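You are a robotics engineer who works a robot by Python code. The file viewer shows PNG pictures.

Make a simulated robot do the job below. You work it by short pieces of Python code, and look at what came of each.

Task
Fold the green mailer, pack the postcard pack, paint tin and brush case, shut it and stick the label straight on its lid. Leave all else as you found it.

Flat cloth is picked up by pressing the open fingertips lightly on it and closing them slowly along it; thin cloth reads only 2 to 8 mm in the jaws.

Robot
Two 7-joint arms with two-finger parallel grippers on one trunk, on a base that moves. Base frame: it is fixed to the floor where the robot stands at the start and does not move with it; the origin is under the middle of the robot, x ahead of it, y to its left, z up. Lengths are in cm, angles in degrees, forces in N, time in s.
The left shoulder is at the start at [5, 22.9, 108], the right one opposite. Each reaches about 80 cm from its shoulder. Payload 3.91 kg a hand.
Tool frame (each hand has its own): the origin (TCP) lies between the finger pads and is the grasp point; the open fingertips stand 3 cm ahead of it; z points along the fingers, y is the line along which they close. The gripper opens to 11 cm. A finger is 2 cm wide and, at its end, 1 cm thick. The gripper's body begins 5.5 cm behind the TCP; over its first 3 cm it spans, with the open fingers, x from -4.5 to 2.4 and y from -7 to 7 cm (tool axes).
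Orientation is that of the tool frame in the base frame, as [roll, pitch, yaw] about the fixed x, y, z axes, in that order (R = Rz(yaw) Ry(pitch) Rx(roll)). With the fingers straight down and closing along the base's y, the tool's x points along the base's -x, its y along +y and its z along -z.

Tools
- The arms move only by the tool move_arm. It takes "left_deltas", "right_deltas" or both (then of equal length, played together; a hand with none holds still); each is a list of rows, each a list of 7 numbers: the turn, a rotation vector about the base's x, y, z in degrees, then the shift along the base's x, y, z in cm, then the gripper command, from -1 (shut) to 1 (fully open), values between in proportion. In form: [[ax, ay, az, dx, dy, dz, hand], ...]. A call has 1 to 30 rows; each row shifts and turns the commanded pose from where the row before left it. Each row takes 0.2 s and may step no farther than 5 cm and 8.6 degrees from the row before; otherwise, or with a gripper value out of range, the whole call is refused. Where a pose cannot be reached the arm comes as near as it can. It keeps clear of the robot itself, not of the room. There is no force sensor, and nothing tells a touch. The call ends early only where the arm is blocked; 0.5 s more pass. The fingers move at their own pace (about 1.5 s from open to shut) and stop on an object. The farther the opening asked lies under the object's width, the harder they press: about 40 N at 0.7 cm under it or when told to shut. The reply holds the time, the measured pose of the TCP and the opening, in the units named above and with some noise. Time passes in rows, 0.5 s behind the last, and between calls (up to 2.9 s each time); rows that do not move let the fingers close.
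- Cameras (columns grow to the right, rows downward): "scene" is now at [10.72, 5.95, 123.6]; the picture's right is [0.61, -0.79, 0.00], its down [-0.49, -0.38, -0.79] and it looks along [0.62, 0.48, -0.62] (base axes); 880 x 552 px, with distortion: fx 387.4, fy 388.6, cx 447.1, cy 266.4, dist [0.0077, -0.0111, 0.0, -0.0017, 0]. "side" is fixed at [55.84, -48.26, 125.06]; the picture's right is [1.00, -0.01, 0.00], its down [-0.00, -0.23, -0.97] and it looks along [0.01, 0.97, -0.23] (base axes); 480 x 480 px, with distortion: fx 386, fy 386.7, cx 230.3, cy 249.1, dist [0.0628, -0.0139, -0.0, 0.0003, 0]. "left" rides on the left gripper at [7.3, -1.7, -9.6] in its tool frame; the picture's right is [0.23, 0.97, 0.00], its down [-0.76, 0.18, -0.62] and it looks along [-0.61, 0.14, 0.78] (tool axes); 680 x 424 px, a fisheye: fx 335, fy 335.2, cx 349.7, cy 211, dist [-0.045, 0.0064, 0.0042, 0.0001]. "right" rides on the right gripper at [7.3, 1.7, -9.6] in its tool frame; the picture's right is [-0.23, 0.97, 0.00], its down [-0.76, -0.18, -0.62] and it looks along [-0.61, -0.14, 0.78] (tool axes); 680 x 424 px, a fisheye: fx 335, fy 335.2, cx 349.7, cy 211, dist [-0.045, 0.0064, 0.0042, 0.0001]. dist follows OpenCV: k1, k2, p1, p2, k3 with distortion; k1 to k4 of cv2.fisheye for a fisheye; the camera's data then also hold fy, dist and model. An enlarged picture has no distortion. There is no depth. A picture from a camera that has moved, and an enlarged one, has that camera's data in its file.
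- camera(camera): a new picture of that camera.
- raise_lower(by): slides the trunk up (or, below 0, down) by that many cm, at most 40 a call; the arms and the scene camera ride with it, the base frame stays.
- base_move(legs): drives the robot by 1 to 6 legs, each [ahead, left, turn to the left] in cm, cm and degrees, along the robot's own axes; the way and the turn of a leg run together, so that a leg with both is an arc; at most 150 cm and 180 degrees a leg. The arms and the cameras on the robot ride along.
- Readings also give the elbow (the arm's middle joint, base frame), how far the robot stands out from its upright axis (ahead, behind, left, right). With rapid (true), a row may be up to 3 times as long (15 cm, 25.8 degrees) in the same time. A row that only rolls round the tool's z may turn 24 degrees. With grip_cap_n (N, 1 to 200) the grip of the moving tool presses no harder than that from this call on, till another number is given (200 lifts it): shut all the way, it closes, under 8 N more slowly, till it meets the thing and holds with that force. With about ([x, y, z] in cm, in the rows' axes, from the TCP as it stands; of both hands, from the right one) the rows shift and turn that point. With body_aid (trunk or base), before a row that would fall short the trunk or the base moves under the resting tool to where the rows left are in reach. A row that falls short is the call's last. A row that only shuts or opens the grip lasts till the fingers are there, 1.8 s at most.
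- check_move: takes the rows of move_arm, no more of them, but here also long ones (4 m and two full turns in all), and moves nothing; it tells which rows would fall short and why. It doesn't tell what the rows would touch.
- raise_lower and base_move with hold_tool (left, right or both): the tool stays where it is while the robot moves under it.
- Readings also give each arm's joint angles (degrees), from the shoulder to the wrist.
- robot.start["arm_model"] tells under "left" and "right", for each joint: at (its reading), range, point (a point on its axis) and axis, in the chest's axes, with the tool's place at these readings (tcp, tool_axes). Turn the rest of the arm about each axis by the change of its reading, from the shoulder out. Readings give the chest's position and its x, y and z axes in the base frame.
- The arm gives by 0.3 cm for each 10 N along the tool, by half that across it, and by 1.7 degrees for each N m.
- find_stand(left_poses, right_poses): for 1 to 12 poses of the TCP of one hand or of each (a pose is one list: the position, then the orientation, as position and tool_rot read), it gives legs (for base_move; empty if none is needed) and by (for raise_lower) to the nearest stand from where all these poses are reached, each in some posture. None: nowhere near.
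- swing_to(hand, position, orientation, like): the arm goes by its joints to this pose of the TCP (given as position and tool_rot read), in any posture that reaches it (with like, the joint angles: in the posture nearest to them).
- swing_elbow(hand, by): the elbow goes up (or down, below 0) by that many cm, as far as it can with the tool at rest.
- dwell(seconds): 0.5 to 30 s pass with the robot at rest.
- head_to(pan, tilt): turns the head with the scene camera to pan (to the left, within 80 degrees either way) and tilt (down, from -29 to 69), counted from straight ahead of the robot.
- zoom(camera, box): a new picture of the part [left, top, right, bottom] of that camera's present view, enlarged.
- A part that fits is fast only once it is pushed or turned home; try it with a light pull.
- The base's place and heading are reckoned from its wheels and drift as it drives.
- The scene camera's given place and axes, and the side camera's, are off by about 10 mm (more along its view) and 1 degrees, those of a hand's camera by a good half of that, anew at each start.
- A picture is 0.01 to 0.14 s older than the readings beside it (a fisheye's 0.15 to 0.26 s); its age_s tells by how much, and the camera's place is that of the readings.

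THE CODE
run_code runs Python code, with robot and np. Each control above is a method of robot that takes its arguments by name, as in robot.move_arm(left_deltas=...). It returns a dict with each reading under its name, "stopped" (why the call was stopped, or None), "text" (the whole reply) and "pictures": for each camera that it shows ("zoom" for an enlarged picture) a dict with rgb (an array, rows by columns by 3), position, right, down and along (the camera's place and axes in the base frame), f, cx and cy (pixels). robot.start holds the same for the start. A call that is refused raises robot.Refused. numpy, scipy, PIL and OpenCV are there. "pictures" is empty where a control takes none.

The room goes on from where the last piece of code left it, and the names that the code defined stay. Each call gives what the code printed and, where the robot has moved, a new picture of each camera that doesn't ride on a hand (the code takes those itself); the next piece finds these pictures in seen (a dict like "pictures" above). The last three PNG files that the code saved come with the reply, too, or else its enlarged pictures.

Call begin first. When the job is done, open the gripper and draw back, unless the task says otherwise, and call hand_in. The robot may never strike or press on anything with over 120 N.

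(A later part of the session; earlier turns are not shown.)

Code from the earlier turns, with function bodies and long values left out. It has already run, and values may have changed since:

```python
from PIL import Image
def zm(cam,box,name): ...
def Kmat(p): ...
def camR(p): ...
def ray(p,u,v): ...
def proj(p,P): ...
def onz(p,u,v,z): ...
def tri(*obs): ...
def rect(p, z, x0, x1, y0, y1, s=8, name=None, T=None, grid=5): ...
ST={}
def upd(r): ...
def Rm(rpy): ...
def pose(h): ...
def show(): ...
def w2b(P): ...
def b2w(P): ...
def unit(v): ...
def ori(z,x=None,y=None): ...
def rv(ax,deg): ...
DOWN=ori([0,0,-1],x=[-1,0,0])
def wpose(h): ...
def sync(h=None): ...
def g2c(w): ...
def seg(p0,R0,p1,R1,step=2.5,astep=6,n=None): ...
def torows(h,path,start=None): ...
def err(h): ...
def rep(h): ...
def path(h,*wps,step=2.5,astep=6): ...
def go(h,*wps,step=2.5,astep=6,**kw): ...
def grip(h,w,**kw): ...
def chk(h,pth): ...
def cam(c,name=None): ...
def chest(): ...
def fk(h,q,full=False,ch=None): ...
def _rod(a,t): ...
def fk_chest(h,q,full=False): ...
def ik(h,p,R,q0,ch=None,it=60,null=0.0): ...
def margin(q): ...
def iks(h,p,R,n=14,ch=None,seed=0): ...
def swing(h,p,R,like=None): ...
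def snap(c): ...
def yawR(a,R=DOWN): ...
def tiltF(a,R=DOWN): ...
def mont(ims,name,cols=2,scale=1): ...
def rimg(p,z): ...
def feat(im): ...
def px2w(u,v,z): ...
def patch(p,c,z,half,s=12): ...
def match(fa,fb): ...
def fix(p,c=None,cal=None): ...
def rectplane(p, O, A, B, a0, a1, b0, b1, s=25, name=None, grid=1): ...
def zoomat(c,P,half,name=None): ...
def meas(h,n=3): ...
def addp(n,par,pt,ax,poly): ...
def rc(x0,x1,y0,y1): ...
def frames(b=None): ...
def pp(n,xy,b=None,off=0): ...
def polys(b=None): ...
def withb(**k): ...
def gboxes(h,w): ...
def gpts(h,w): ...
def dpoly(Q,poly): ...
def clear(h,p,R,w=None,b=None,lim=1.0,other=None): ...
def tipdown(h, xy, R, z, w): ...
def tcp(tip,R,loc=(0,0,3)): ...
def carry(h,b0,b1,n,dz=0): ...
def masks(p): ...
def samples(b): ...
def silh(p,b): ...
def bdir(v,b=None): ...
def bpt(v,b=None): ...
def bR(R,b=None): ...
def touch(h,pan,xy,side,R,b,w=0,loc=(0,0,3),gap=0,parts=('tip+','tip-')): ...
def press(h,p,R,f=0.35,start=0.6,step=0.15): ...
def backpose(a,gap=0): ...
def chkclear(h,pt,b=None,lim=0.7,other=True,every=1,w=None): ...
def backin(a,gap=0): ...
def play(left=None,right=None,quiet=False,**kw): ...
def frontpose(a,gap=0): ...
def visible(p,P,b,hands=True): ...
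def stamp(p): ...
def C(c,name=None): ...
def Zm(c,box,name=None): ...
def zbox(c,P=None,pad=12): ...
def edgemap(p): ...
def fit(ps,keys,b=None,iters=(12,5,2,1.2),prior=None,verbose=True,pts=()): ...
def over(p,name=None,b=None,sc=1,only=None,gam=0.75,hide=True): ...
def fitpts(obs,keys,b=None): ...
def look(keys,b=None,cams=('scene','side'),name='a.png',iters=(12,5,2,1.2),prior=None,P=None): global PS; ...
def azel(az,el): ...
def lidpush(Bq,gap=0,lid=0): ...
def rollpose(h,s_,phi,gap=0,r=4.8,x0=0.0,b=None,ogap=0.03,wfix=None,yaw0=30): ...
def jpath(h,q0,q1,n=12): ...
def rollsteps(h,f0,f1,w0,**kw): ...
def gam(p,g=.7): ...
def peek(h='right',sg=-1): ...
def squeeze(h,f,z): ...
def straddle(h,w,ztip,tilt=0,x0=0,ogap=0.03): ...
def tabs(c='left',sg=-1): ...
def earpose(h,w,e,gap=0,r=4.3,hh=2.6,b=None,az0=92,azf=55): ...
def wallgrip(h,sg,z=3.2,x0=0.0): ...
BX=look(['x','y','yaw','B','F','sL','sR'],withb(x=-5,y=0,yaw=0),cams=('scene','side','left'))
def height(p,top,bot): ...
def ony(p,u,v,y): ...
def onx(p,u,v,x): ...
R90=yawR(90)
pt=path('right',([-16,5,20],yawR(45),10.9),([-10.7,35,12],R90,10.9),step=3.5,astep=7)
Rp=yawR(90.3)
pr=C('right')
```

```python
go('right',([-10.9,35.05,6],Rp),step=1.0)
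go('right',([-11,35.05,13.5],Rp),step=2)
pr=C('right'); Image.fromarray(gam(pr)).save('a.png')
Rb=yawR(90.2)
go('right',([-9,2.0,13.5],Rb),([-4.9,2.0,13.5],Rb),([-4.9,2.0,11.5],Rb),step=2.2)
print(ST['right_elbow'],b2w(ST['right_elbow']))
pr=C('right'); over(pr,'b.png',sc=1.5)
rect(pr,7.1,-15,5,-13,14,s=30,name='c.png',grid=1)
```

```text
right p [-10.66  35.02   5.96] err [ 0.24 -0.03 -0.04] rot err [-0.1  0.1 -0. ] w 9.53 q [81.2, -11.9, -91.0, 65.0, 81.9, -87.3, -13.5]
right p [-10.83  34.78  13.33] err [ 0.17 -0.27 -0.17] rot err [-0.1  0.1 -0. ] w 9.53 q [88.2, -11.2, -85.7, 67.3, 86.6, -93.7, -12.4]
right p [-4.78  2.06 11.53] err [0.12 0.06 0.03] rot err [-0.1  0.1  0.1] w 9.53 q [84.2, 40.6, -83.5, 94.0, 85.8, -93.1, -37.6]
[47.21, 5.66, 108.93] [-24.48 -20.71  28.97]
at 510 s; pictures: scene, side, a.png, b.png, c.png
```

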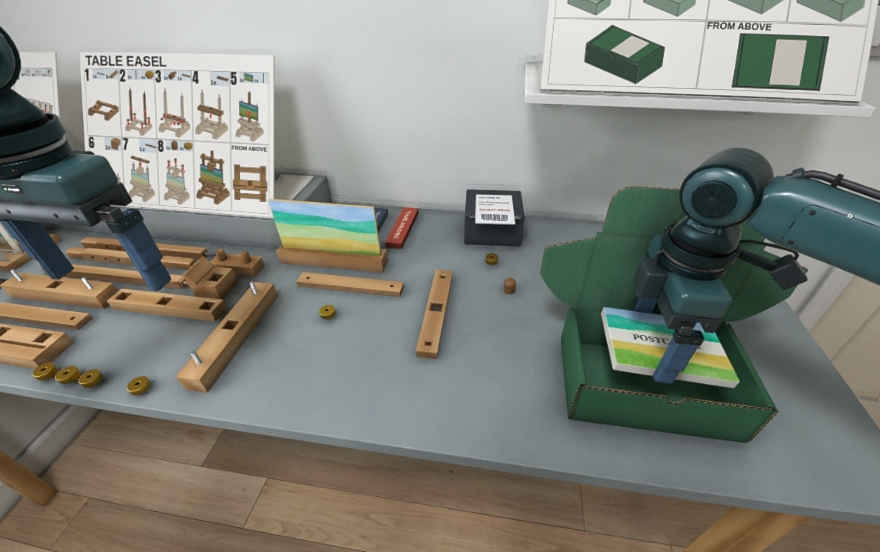

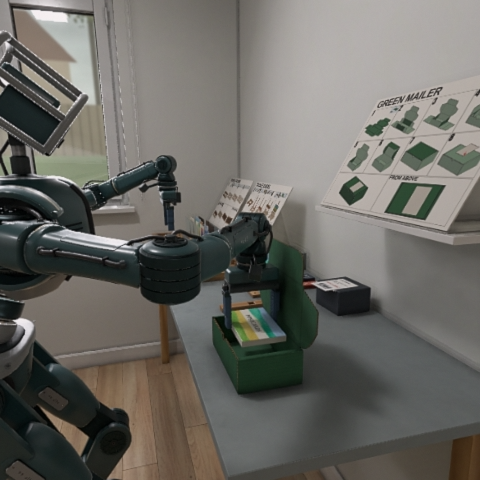

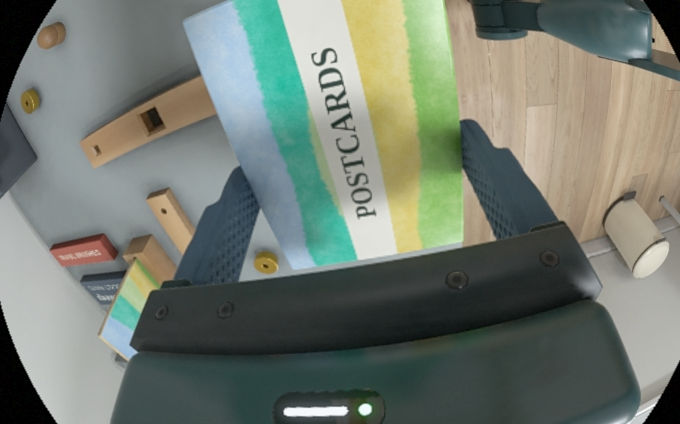

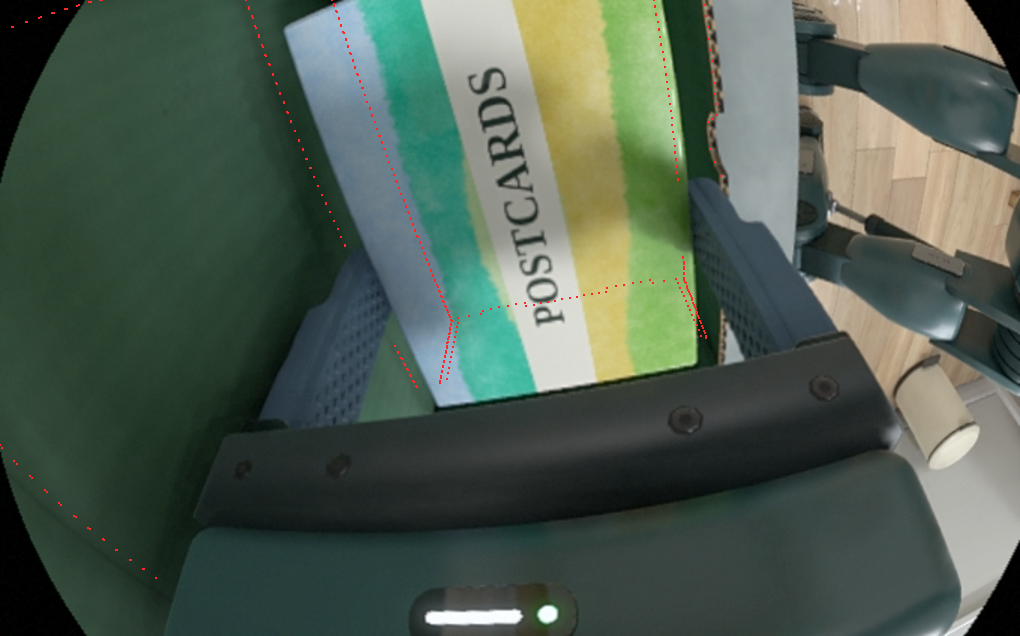

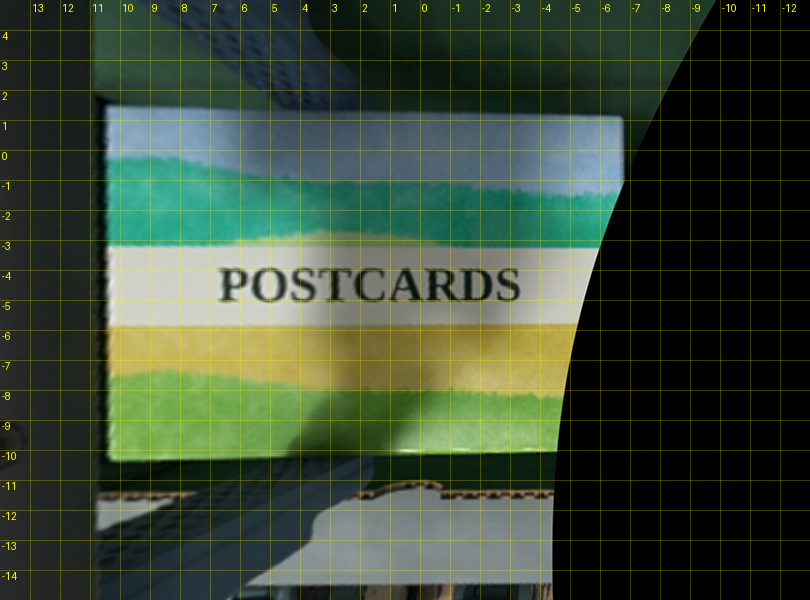

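```python
go('right',([-4.9,2.0,7.5],Rb),step=0.8)
go('right',([-4.9,2.0,4.3],Rb),step=0.6)
go('right',([-4.9,2.0,3.5],Rb),step=0.3)
pr=C('right'); over(pr,'a.png',sc=1.5)
```

```text
right p [-4.82  1.86  7.59] err [ 0.08 -0.14  0.09] rot err [-0.1  0.1  0.1] w 9.53 q [81.3, 40.5, -86.5, 93.2, 83.3, -88.4, -38.1]
right p [-4.66  1.9   4.27] err [ 0.24 -0.1  -0.03] rot err [-0.1  0.1  0.1] w 9.53 q [78.0, 39.8, -87.7, 91.8, 80.6, -85.1, -38.4]
right p [-4.74  1.93  3.72] err [ 0.16 -0.07  0.22] rot err [-0.5  0.1  0.1] w 9.54 q [77.4, 39.5, -88.0, 91.4, 79.9, -84.8, -38.4]
at 514 s; pictures: scene, side, a.png
```

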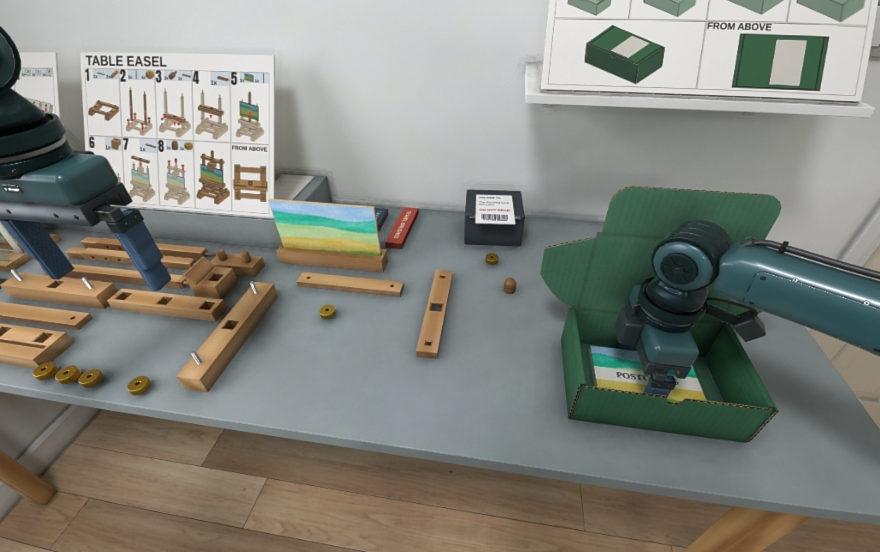

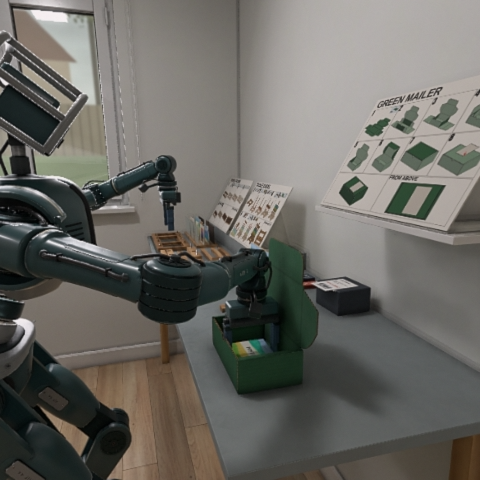

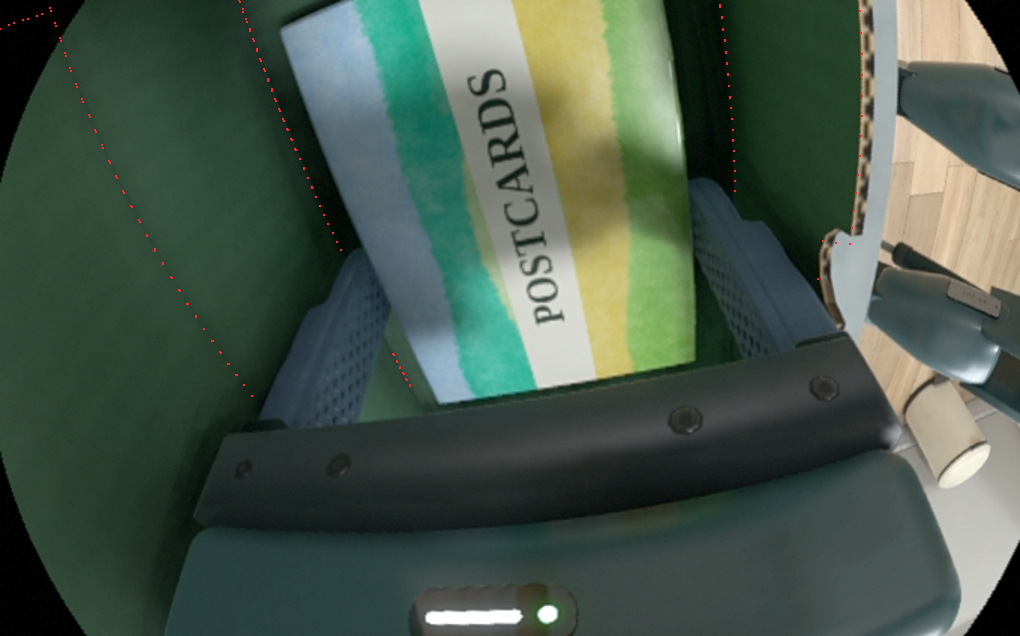

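```python
go('right',([-4.92,2.0,3.6],Rb))
grip('right',9.95); upd(robot.dwell(seconds=0.5)); rep('right')
go('right',([-4.92,2.0,6],Rb),step=0.5)
grip('right',8.5)
go('right',([-5.2,2.0,13],Rb),step=1.5)
pr=C('right'); over(pr,'b.png',sc=1.5)
go('right',([-14,-6,18],yawR(60)),([-22,-22,22],yawR(10),6))
b=look(['x','y','yaw'],cams=('scene',))
```

```text
right p [-4.7   1.84  3.64] err [ 0.22 -0.16  0.04] rot err [-0.4  0.1  0.2] w 9.53 q [77.4, 39.7, -88.0, 91.7, 79.9, -84.7, -38.4]
right p [-4.73  1.82  3.62] err [ 0.19 -0.18  0.02] rot err [-0.4  0.1  0.2] w 9.96 q [77.4, 39.7, -87.9, 91.7, 79.9, -84.7, -38.4]
right p [-4.72  1.83  3.65] err [ 0.2  -0.17  0.05] rot err [-0.4  0.1  0.2] w 9.96 q [77.4, 39.7, -87.9, 91.7, 80.0, -84.7, -38.4]
right p [-4.77  1.92  5.86] err [ 0.15 -0.08 -0.14] rot err [-0.3  0.1  0.2] w 9.96 q [79.3, 40.2, -86.5, 92.9, 81.5, -87.3, -38.1]
right p [-4.77  1.93  5.89] err [ 0.15 -0.07 -0.11] rot err [-0.3  0.1  0.2] w 8.75 q [79.3, 40.2, -86.5, 92.9, 81.5, -87.3, -38.1]
right p [-5.04  1.86 13.09] err [ 0.16 -0.14  0.09] rot err [-0.   0.1  0.2] w 8.55 q [85.3, 41.0, -83.0, 94.7, 86.8, -94.2, -37.4]
right p [-21.95 -22.18  22.01] err [ 0.05 -0.18  0.01] rot err [-0.1  -0.02  0.  ] w 6.01 q [89.4, 92.1, -70.2, 116.9, 98.9, -107.0, 15.9]
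{'x': -4.78, 'y': 0.48, 'yaw': 0.52} med 0.64 n 291
at 523 s; pictures: scene, side, b.png, a.png
```

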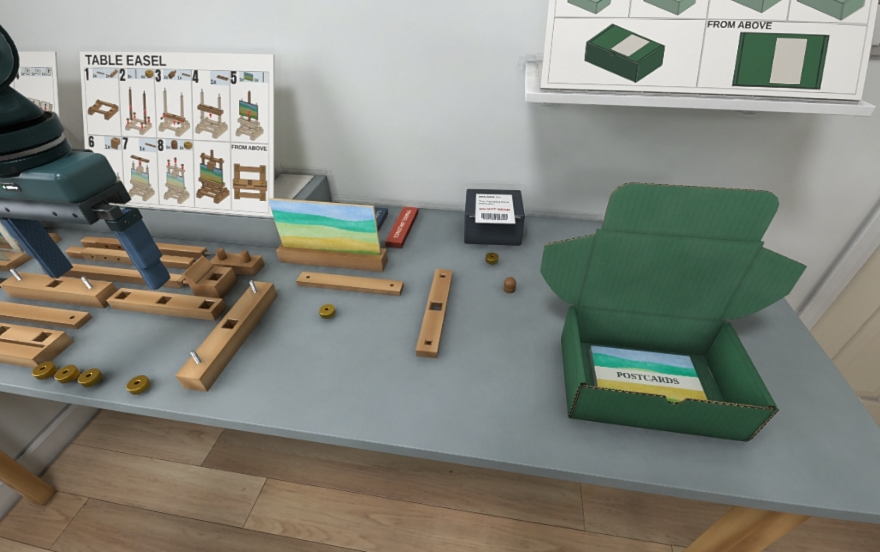

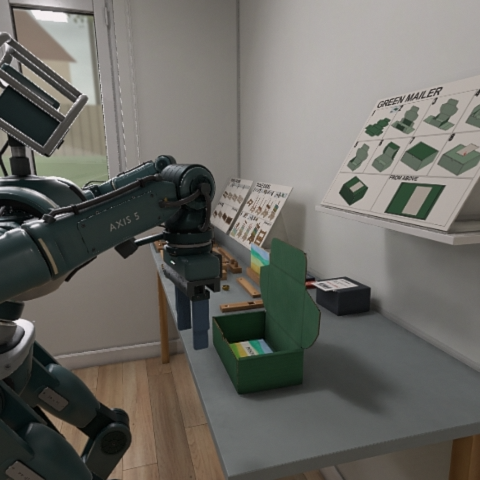

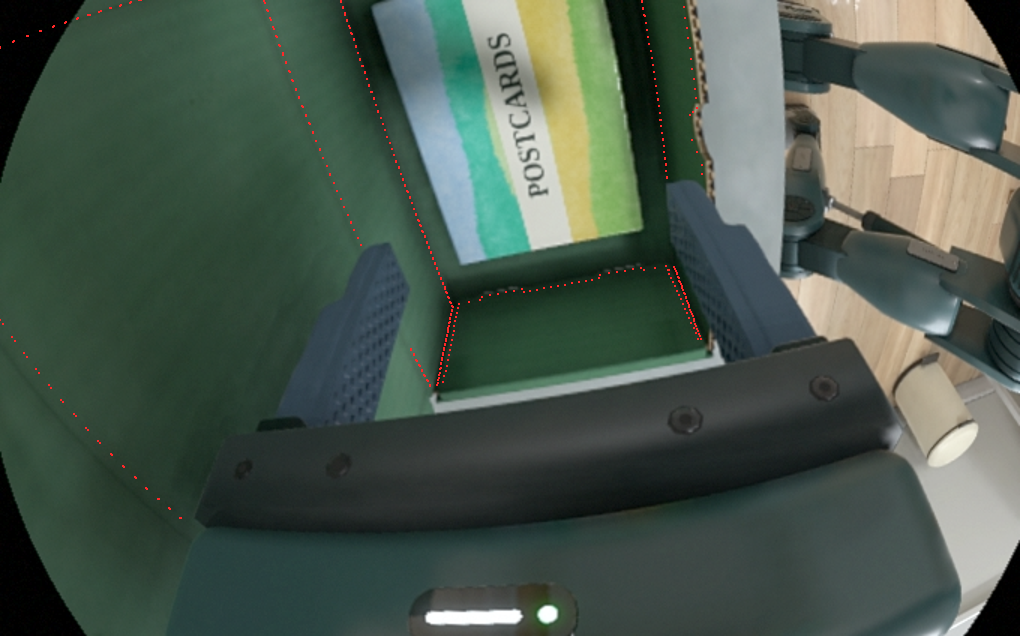

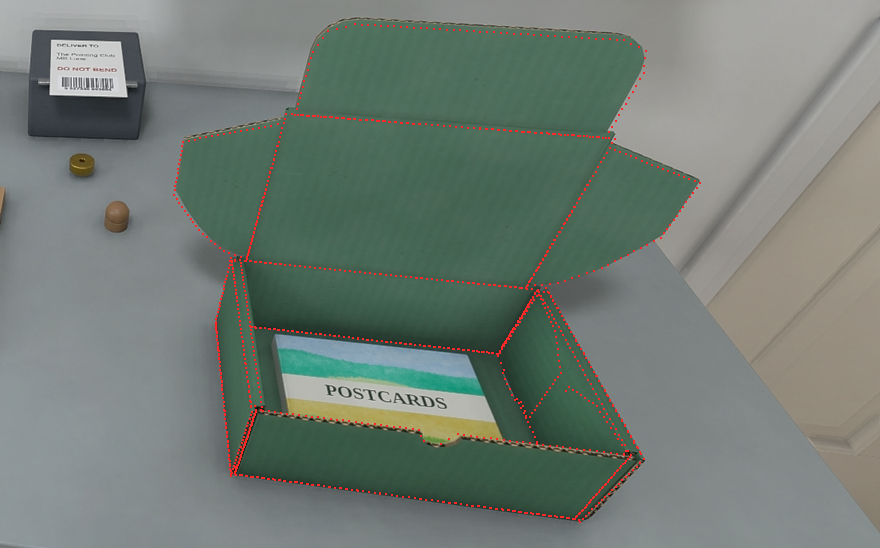

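```python
BX.update(look(['x','y','yaw','lid'],cams=('scene',),name=None))
go('left',([-15.6,60,28],DOWN))
r=upd(robot.base_move(legs=[[0,0,-28],[7.1,11.6,0]])); print(r['stopped'],r['text']); sync(); rep('left'); rep('right')
def basew():
    x,y,h=ST['robot x, y, heading']; P=b2w([x,y,80]); return np.array([P[0],P[1],h-15])
print(basew())
upd(robot.head_to(pan=25,tilt=42))
```

```text
{'x': -4.8, 'y': 0.45, 'yaw': 0.22, 'lid': -2.18} med 0.34 n 297
left p [-15.72  60.05  27.93] err [-0.12  0.05 -0.07] rot err [ 0.1 -0.1 -0.1] w 10.99 q [101.2, 75.3, -73.5, 105.9, 100.9, -115.3, 33.8]
None t: 527.3
left_position: [63.26, 77.2, 107.86]
left_tool_rot: [179.9, 0.1, 167.3]
left_grip_width: 10.99
left_joint angles: [101.2, 75.2, -73.5, 105.9, 100.9, -115.3, 33.8]
left_elbow: [43.14, 95.43, 113.72]
right_position: [39.14, -1.55, 101.69]
right_tool_rot: [-179.8, -0.2, 177.5]
right_grip_width: 6.01
right_joint angles: [94.1, 91.9, -74.9, 117.0, 98.7, -107.2, 15.9]
right_elbow: [10.96, -6.46, 111.77]
trunk travel left (down, up): [-33.2, 17.1]
robot x, y, heading: [17.49, 47.88, -13.1]
stands out: [42.8, 29.5, 58.7, 59.8]
chest position: [17.25, 47.85, 111.16]
chest axes: [[0.9743, -0.2252, -0.0002], [0.2252, 0.9743, -0.0003], [0.0002, 0.0002, 1.0]]
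head pan, tilt: [9.9, 38.0]
left p [ 9.53 44.24 27.9 ] err [0. 0. 0.] rot err [0. 0. 0.] w 10.99 q [101.2, 75.2, -73.5, 105.9, 100.9, -115.3, 33.8]
right p [-34.15 -25.58  21.73] err [0. 0. 0.] rot err [0. 0. 0.] w 6.01 q [94.1, 91.9, -74.9, 117.0, 98.7, -107.2, 15.9]
[-42.26  27.76 -28.1 ]
at 528 s; pictures: scene, side, 863_zoom.png
```

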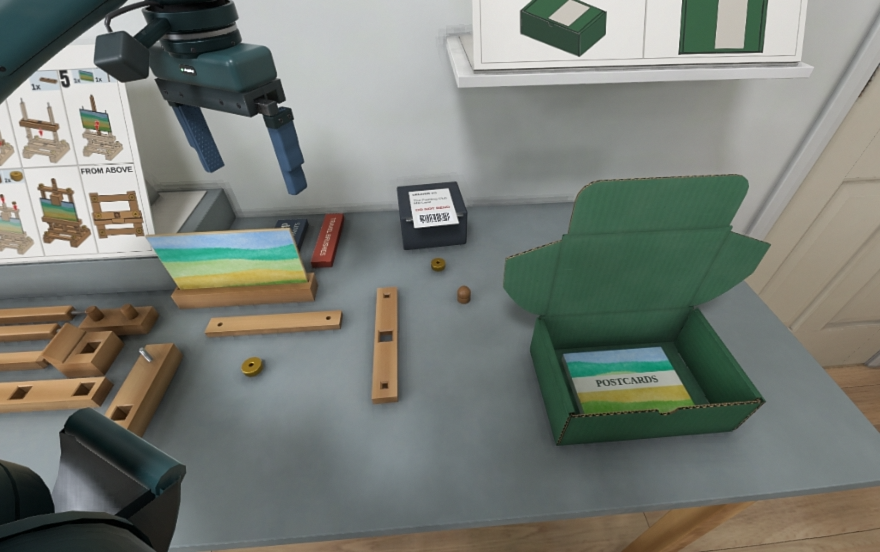

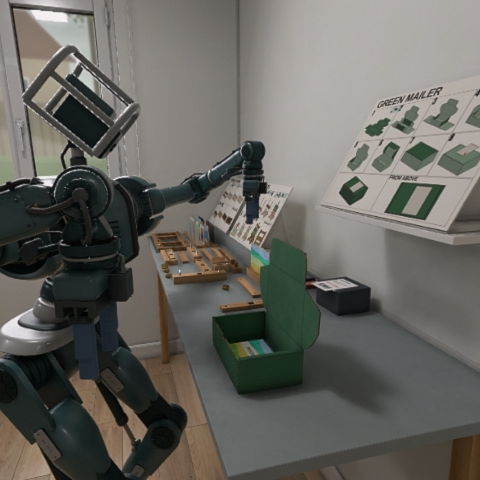

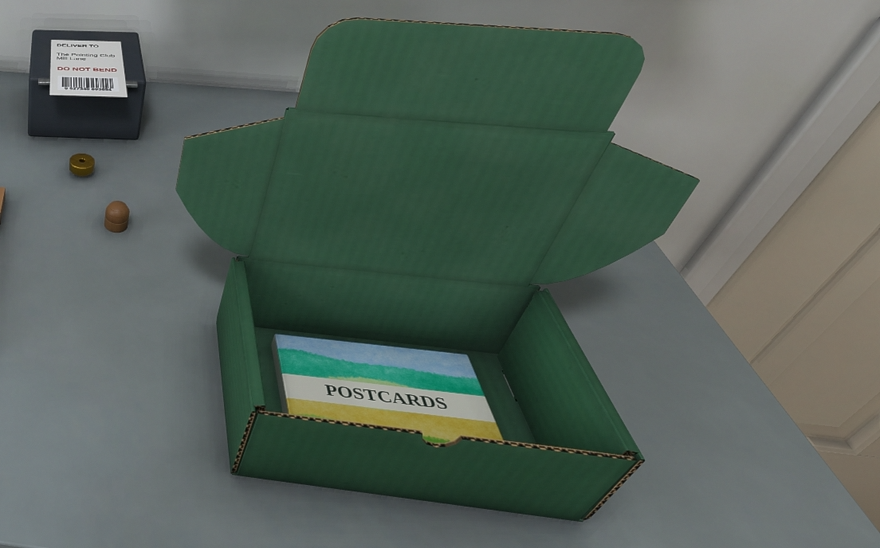

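```python
b=look(['x','y','yaw'],cams=('scene',),name=None); BX.update(b)
p=C('scene'); PSC=p
pt=path('left',([22,48,25],DOWN))
print(chk('left',pt))
play(left=pt)
pl=C('left'); PL1=pl; Image.fromarray(gam(pl)).save('a.png')
rect(pl,1.5,10,42,35,70,s=22,name='b.png',grid=1)
zp=Zm('scene',[120,170,360,320],'c.png'); ZP=zp
```

```text
{'x': -4.59, 'y': 0.76, 'yaw': 0.68} med 0.41 n 268
every row is in reach
left p [22.07 48.15 24.9 ] err [ 0.07  0.15 -0.1 ] rot err [-0.1  0.1 -0.1] w 10.99 q [97.2, 66.0, -76.1, 74.4, 87.4, -110.6, 36.2]
at 530 s; pictures: scene, side, a.png, b.png, c.png
```

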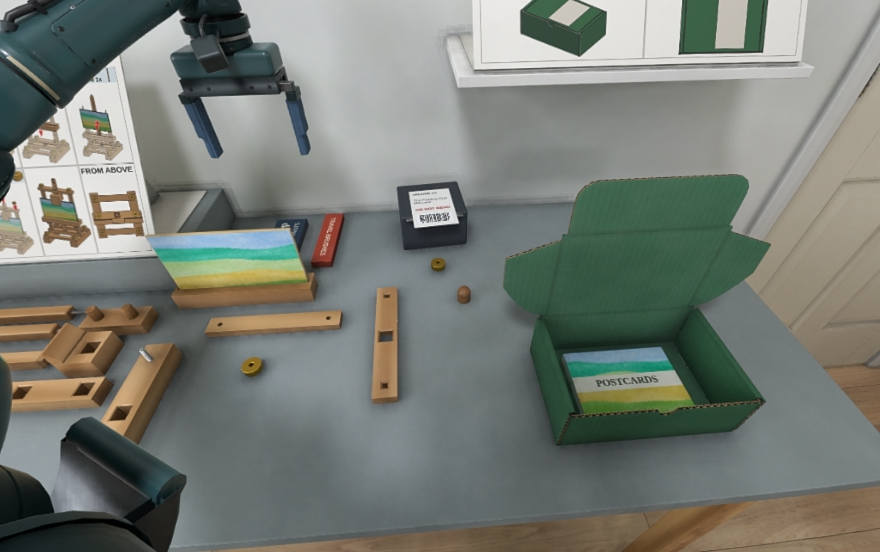

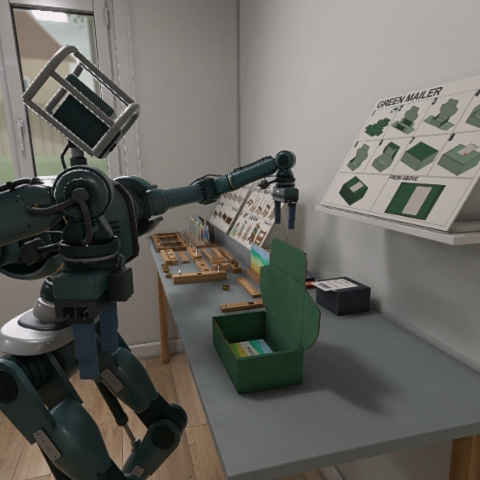

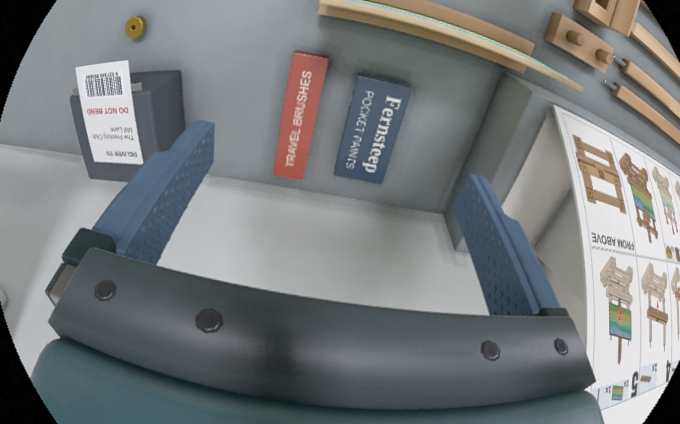

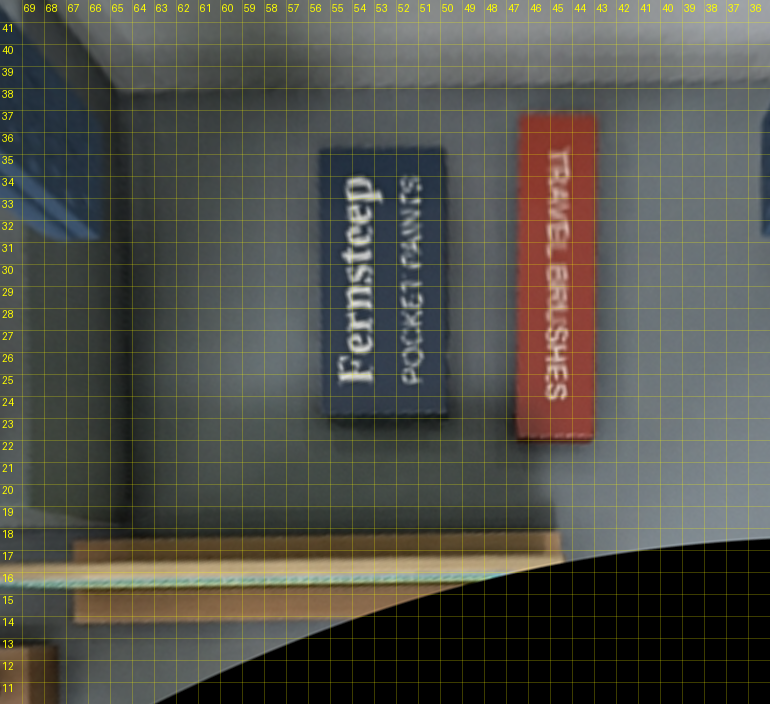

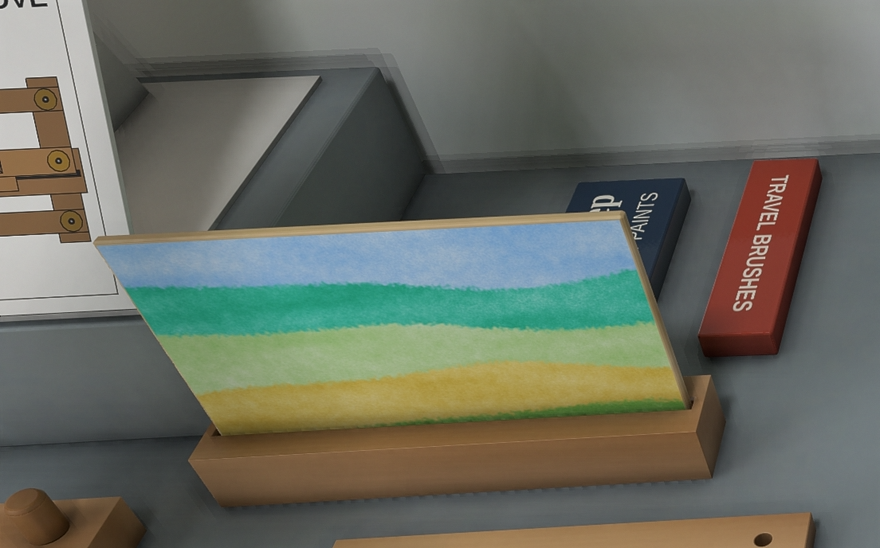

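```python
zl=Zm('left',[255,30,430,200],'a.png'); ZL=zl
print('painting',onx(ZP,621,212,15.9),onx(ZP,98,238,15.7))
print('case h',height(ZP,(699,335),(703,356)),height(ZP,(774,333),(778,354)))
print(onz(ZP,683,178,1.5),onz(ZP,683,178,2.0),onz(ZP,691,193,0),onz(ZP,578,183,1.5))
print(pl['position'])
```

```text
painting [15.9  45.3  13.39] [15.7  65.09 13.33]
case h (array([22.25, 46.53,  0.  ]), array([22.3 , 46.41,  1.32])) (array([22.15, 42.9 ,  0.  ]), array([22.17, 42.82,  1.34]))
[35.25 49.75  1.5 ] [34.53 49.48  2.  ] [35.93 49.81  0.  ] [35.18 55.38  1.5 ]
[14.86 46.9  33.95]
at 530 s; pictures: a.png
```

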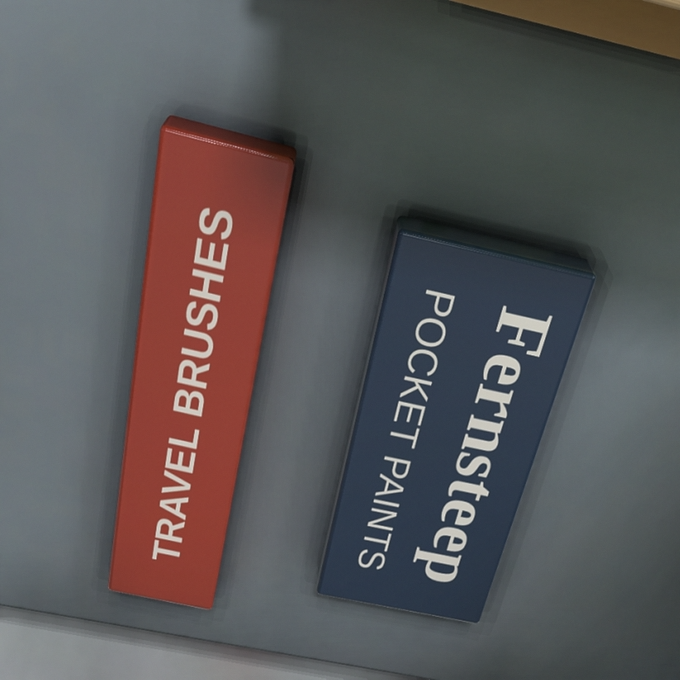

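```python
for uv in [(401,232),(594,275),(481,622),(318,594)]: print('tin',onz(ZL,*uv,1.2))
for uv in [(163,128),(294,162),(213,608),(108,590)]: print('case',onz(ZL,*uv,1.33))
print(height(ZL,(594,275),(588,258)))
pt=path('left',([29.3,52.7,22],DOWN,8.0),([29.3,52.7,7],DOWN),step=2)
print(chk('left',pt+path('left',([29.3,52.7,3.2],DOWN))[-1:]))
play(left=pt,grip_cap_n=25)
print(b2w(ST['left_elbow']))
pl=C('left'); Image.fromarray(gam(pl)).save('a.png')
rect(pl,1.2,20,40,40,62,s=30,name='b.png',grid=1)
```

```text
tin [23.41 49.83  1.2 ]
tin [23.29 55.49  1.2 ]
tin [35.46 55.78  1.2 ]
tin [35.62 49.96  1.2 ]
case [22.28 43.08  1.33]
case [22.3  46.59  1.33]
case [36.93 46.51  1.33]
case [37.02 42.9   1.33]
(array([23.18, 55.46,  0.  ]), array([23.22, 55.42,  1.46]))
every row is in reach
left p [29.35 53.01  6.93] err [ 0.05  0.31 -0.07] rot err [ 0.1  0.3 -0.1] w 8.0 q [77.1, 58.3, -77.6, 47.6, 84.1, -86.7, 16.6]
[ 0.18 59.57 28.22]
at 533 s; pictures: scene, side, a.png, b.png
```

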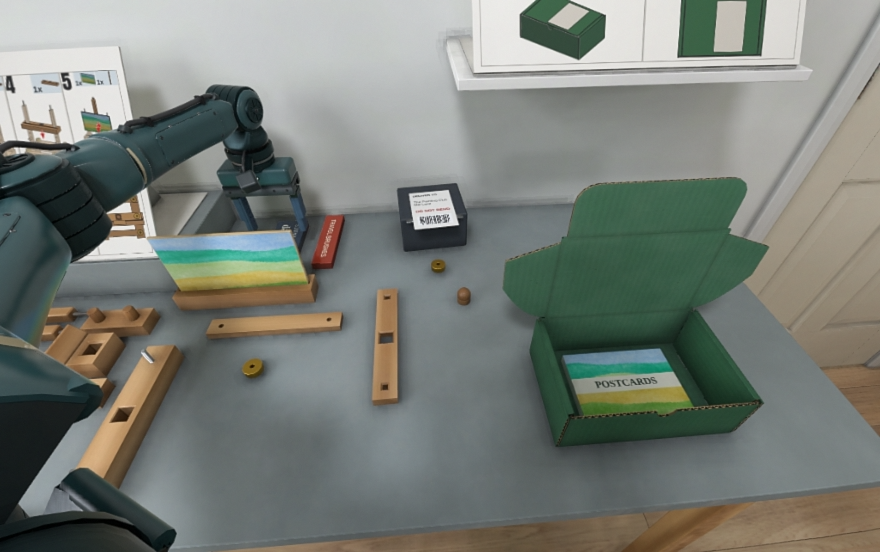

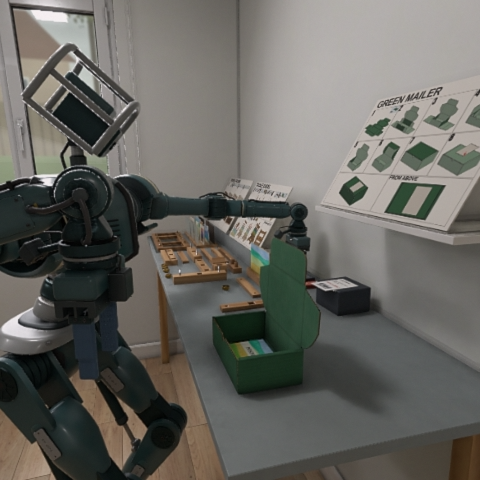

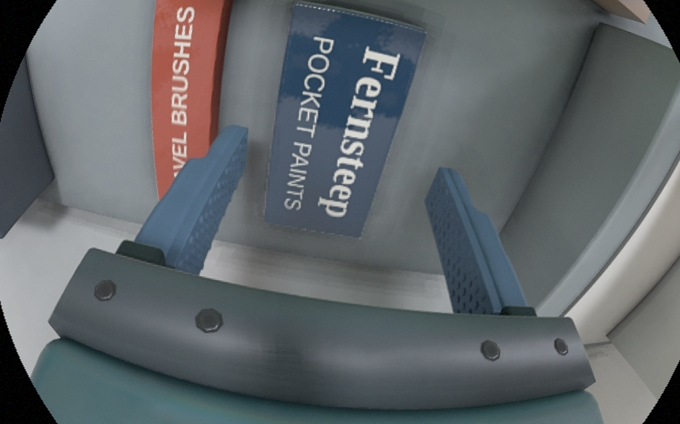

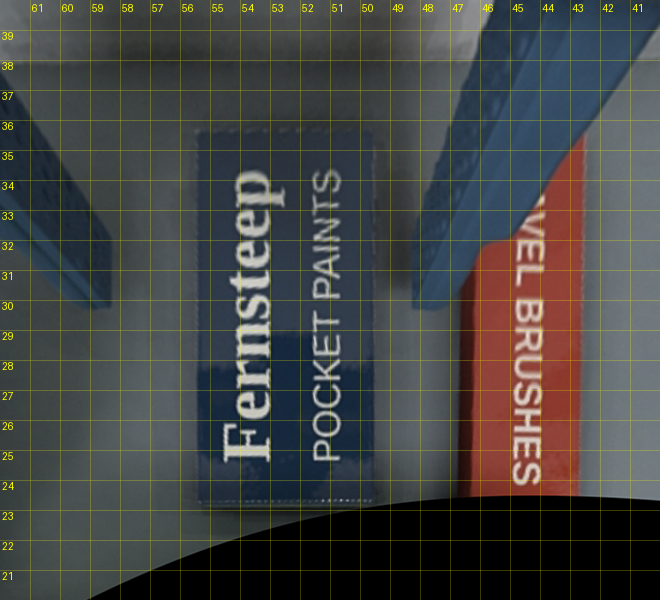

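```python
Rt=yawR(0.6)
go('left',([29.3,52.35,3.25],Rt),step=1.0)
grip('left',0); upd(robot.dwell(seconds=0.5)); rep('left')
PT=wpose('left')
go('left',([29.3,52.35,6],Rt),step=1.0)
pl=C('left'); Image.fromarray(gam(pl)).save('a.png')
```

```text
left p [29.27 52.48  3.23] err [-0.03  0.13 -0.02] rot err [-0.   0.1 -0.2] w 8.0 q [72.7, 56.6, -77.1, 45.7, 84.4, -82.4, 16.7]
left p [29.27 52.46  3.2 ] err [-0.03  0.11 -0.05] rot err [-0.   0.1 -0.2] w 5.76 q [74.8, 57.0, -81.4, 45.9, 86.9, -81.4, 16.9]
left p [29.27 52.46  3.2 ] err [-0.03  0.11 -0.05] rot err [-0.   0.1 -0.2] w 5.76 q [74.8, 57.0, -81.4, 45.9, 86.9, -81.4, 16.9]
left p [29.45 52.57  5.85] err [ 0.15  0.22 -0.15] rot err [-0.   0.1 -0.3] w 5.76 q [77.5, 58.3, -80.5, 48.0, 85.9, -84.9, 17.8]
at 537 s; pictures: scene, side, a.png
```

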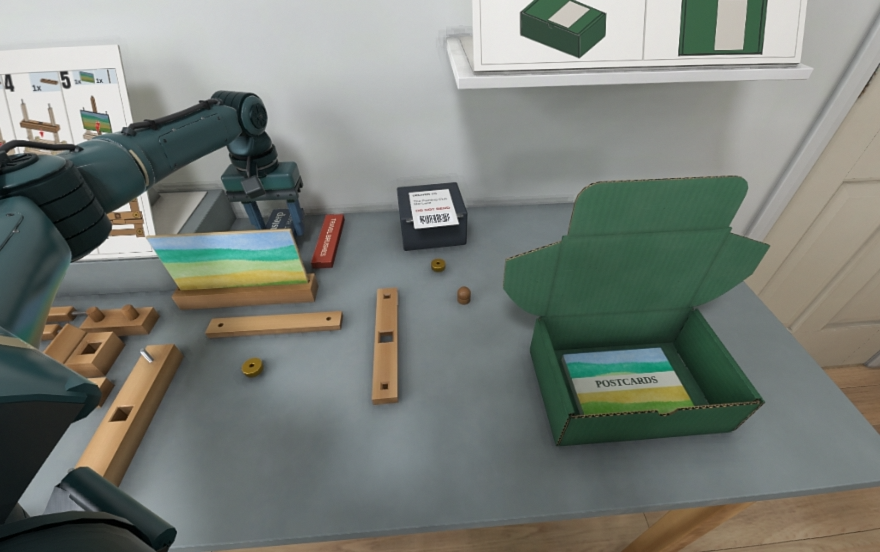

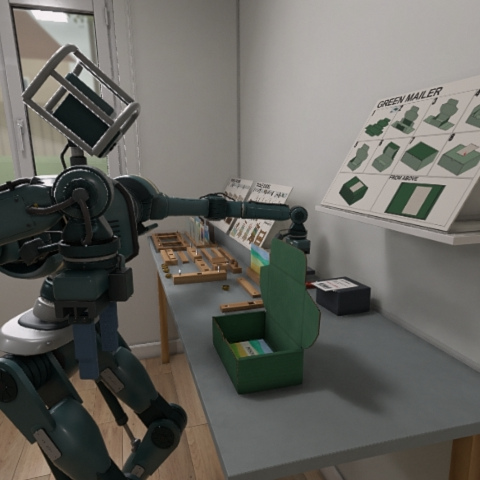

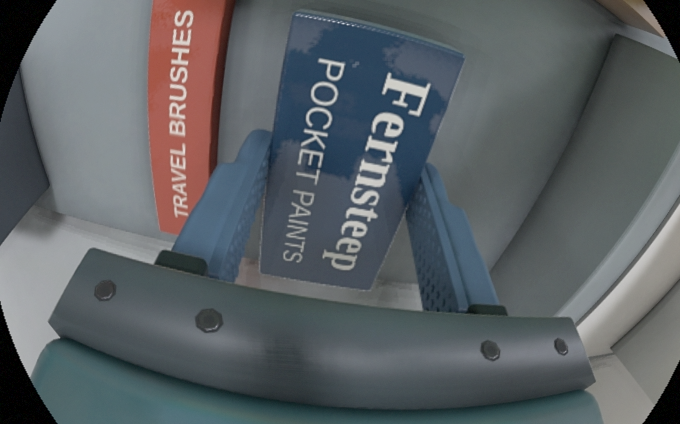

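```python
Rn=yawR(-90+0.7+0.2)
pt=path('left',([29.3,52.35,20],Rt),([22,38,20],yawR(-15)),([-4,28,18],yawR(-50)),([-9,0.75,15],Rn),step=3)
print(len(pt)); chkclear('left',pt[-15:]) if False else None
print(chk('left',pt))
play(left=pt)
print(b2w(ST['left_elbow']))
q=np.array(ST['left_joint angles'])
for P in ([-4.55,0.75,14],[-4.55,0.75,5]):
    qq,e=ik('left',np.array(P),Rn,q); print(qq,fk('left',qq,True)[2][3:6])
pl=C('left'); over(pl,'a.png',sc=1.3)
```

```text
31
every row is in reach
left p [-9.01  0.88 14.84] err [-0.01  0.13 -0.16] rot err [-0.3 -0.1  0.1] w 5.76 q [88.5, 0.8, -83.9, 83.2, 87.6, -95.8, 21.1]
[-0.61 29.65 30.97]
[ 87.96   2.51 -84.46  77.06  86.78 -94.85  13.32] [[-0.08 30.38 30.57]
 [-0.19 20.6  31.27]
 [-4.56  0.75 33.  ]]
[ 79.93   2.26 -90.36  75.28  80.44 -86.73  12.33] [[-0.56 30.47 26.04]
 [-0.52 20.71 25.15]
 [-4.56  0.75 24.  ]]
at 544 s; pictures: scene, side, a.png
```

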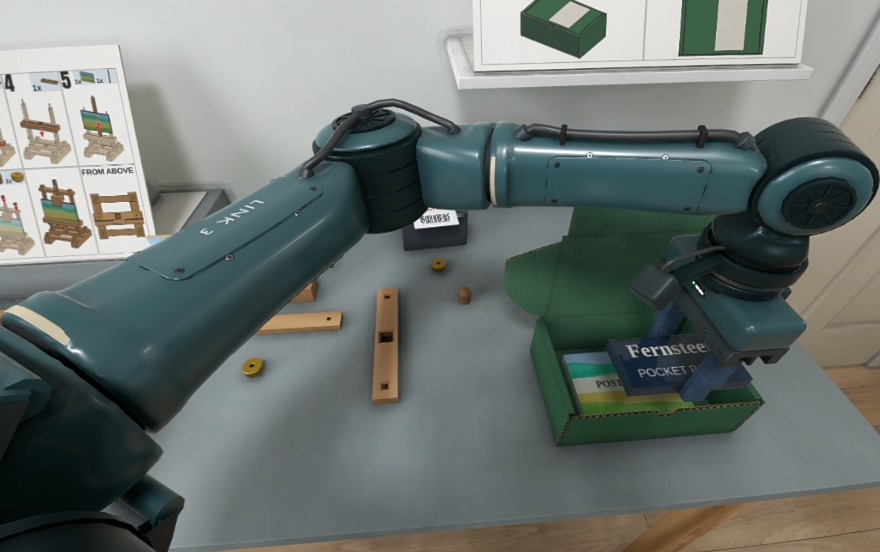

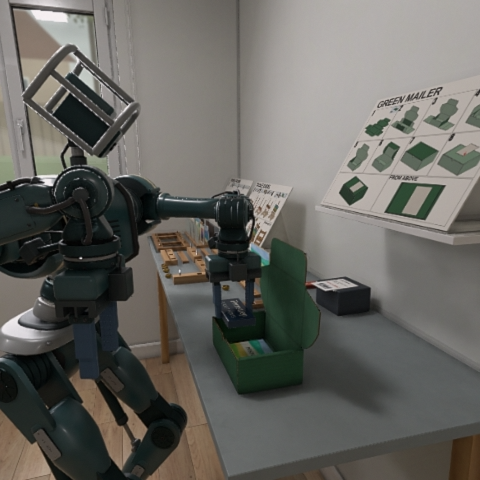

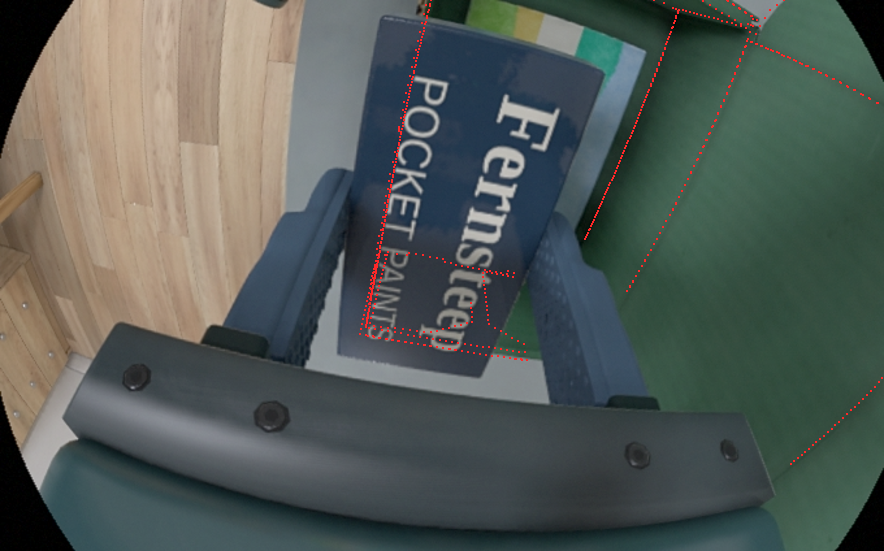

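```python
go('left',([-4.65,0.75,13],Rn),([-4.65,0.75,6],Rn),step=1.5)
go('left',([-4.65,0.75,4.75],Rn),step=0.4)
pl=C('left'); over(pl,'a.png',sc=1.3)
grip('left',7.2); upd(robot.dwell(seconds=0.5))
go('left',([-4.8,0.75,14],Rn),step=1.5)
pl=C('left'); over(pl,'b.png',sc=1.3)
rect(pl,2.8,-14,5,-13,14,s=28,name='c.png',grid=1)
```

```text
left p [-4.63  0.71  5.88] err [ 0.02 -0.04 -0.12] rot err [ 0.  -0.1  0. ] w 5.76 q [80.7, 2.5, -89.9, 76.0, 80.9, -87.5, 12.7]
left p [-4.72  0.87  4.81] err [-0.07  0.12  0.06] rot err [ 0.1 -0.1 -0. ] w 5.76 q [79.7, 2.3, -90.5, 75.5, 80.1, -86.7, 12.5]
left p [-4.71  0.8   4.7 ] err [-0.06  0.05 -0.05] rot err [ 0.1 -0.1 -0. ] w 7.23 q [79.6, 2.3, -90.5, 75.4, 80.1, -86.6, 12.4]
left p [-4.85  0.8  13.98] err [-0.05  0.05 -0.02] rot err [ 0.  -0.1  0. ] w 7.24 q [88.1, 2.5, -84.6, 77.6, 86.9, -94.8, 13.7]
at 551 s; pictures: scene, side, a.png, b.png, c.png
```

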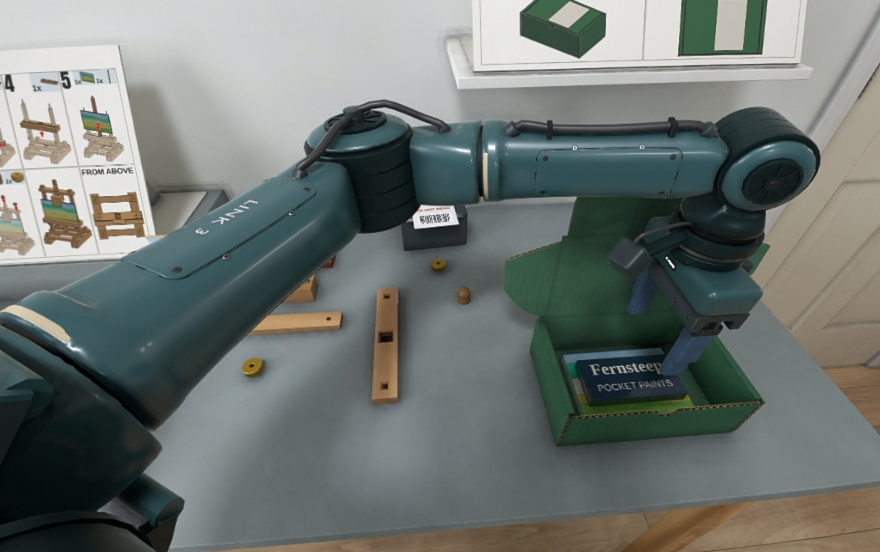

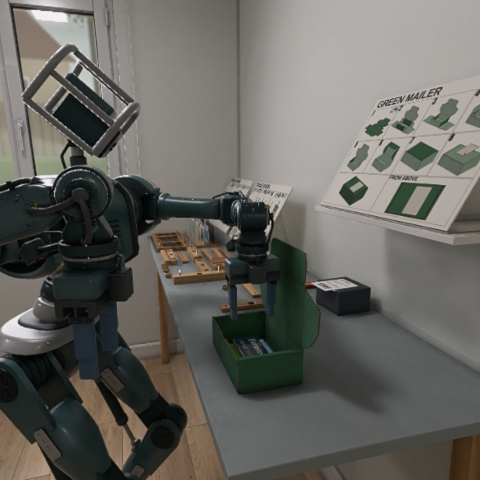

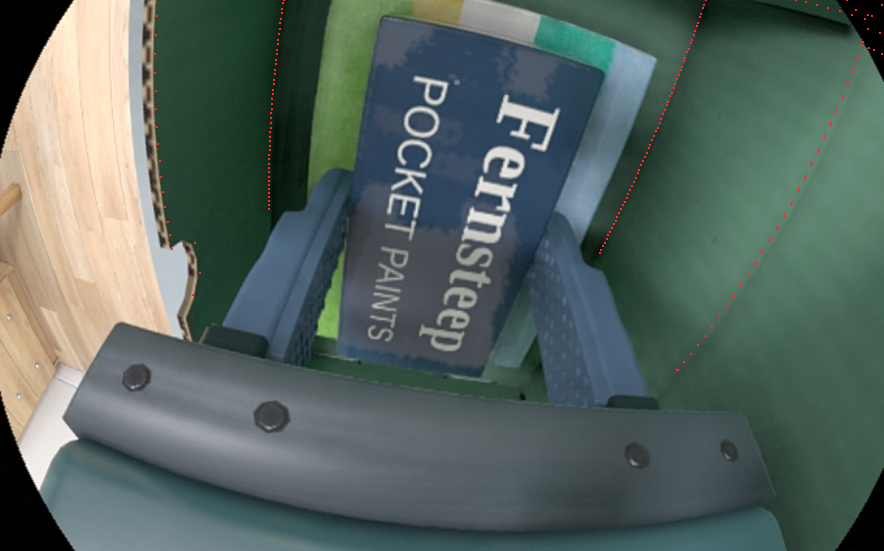

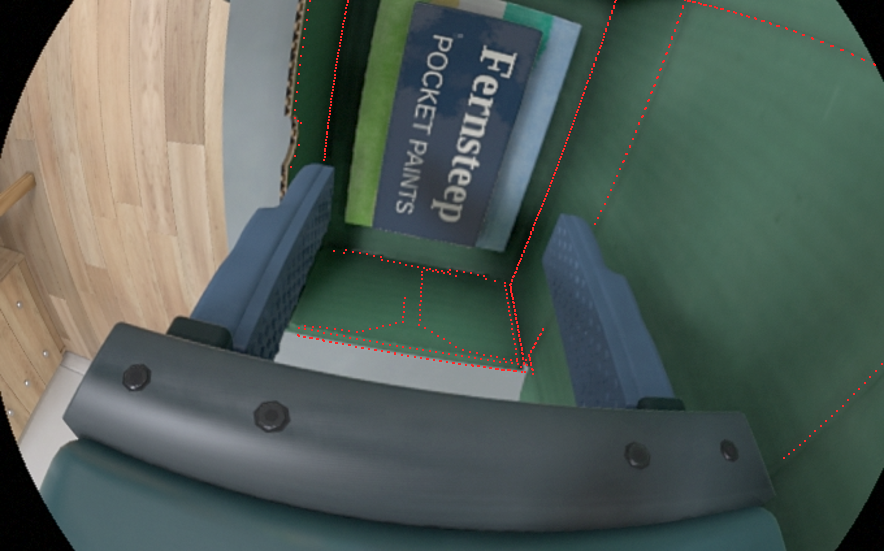

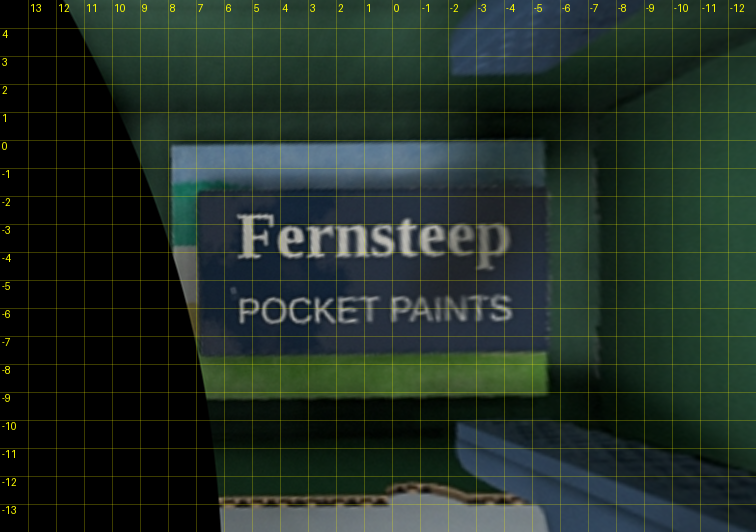

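```python
Rc=yawR(-0.3)
pt=path('left',([-9,0.75,15],Rn,6.0),([-4,28,18],yawR(-50)),([22,38,20],yawR(-15)),([29.55,44.6,18],Rc),([29.55,44.6,7],Rc),step=3.3)
print(len(pt),chk('left',pt))
play(left=pt)
pl=C('left'); Image.fromarray(gam(pl)).save('a.png')
rect(pl,1.33,20,40,36,56,s=30,name='b.png',grid=1)
```

```text
28 every row is in reach
left p [29.48 44.83  7.01] err [-0.07  0.23  0.01] rot err [-0.2  0.  -0.3] w 6.04 q [79.5, 51.5, -80.8, 49.8, 84.6, -86.5, 25.3]
at 557 s; pictures: scene, side, a.png, b.png
```

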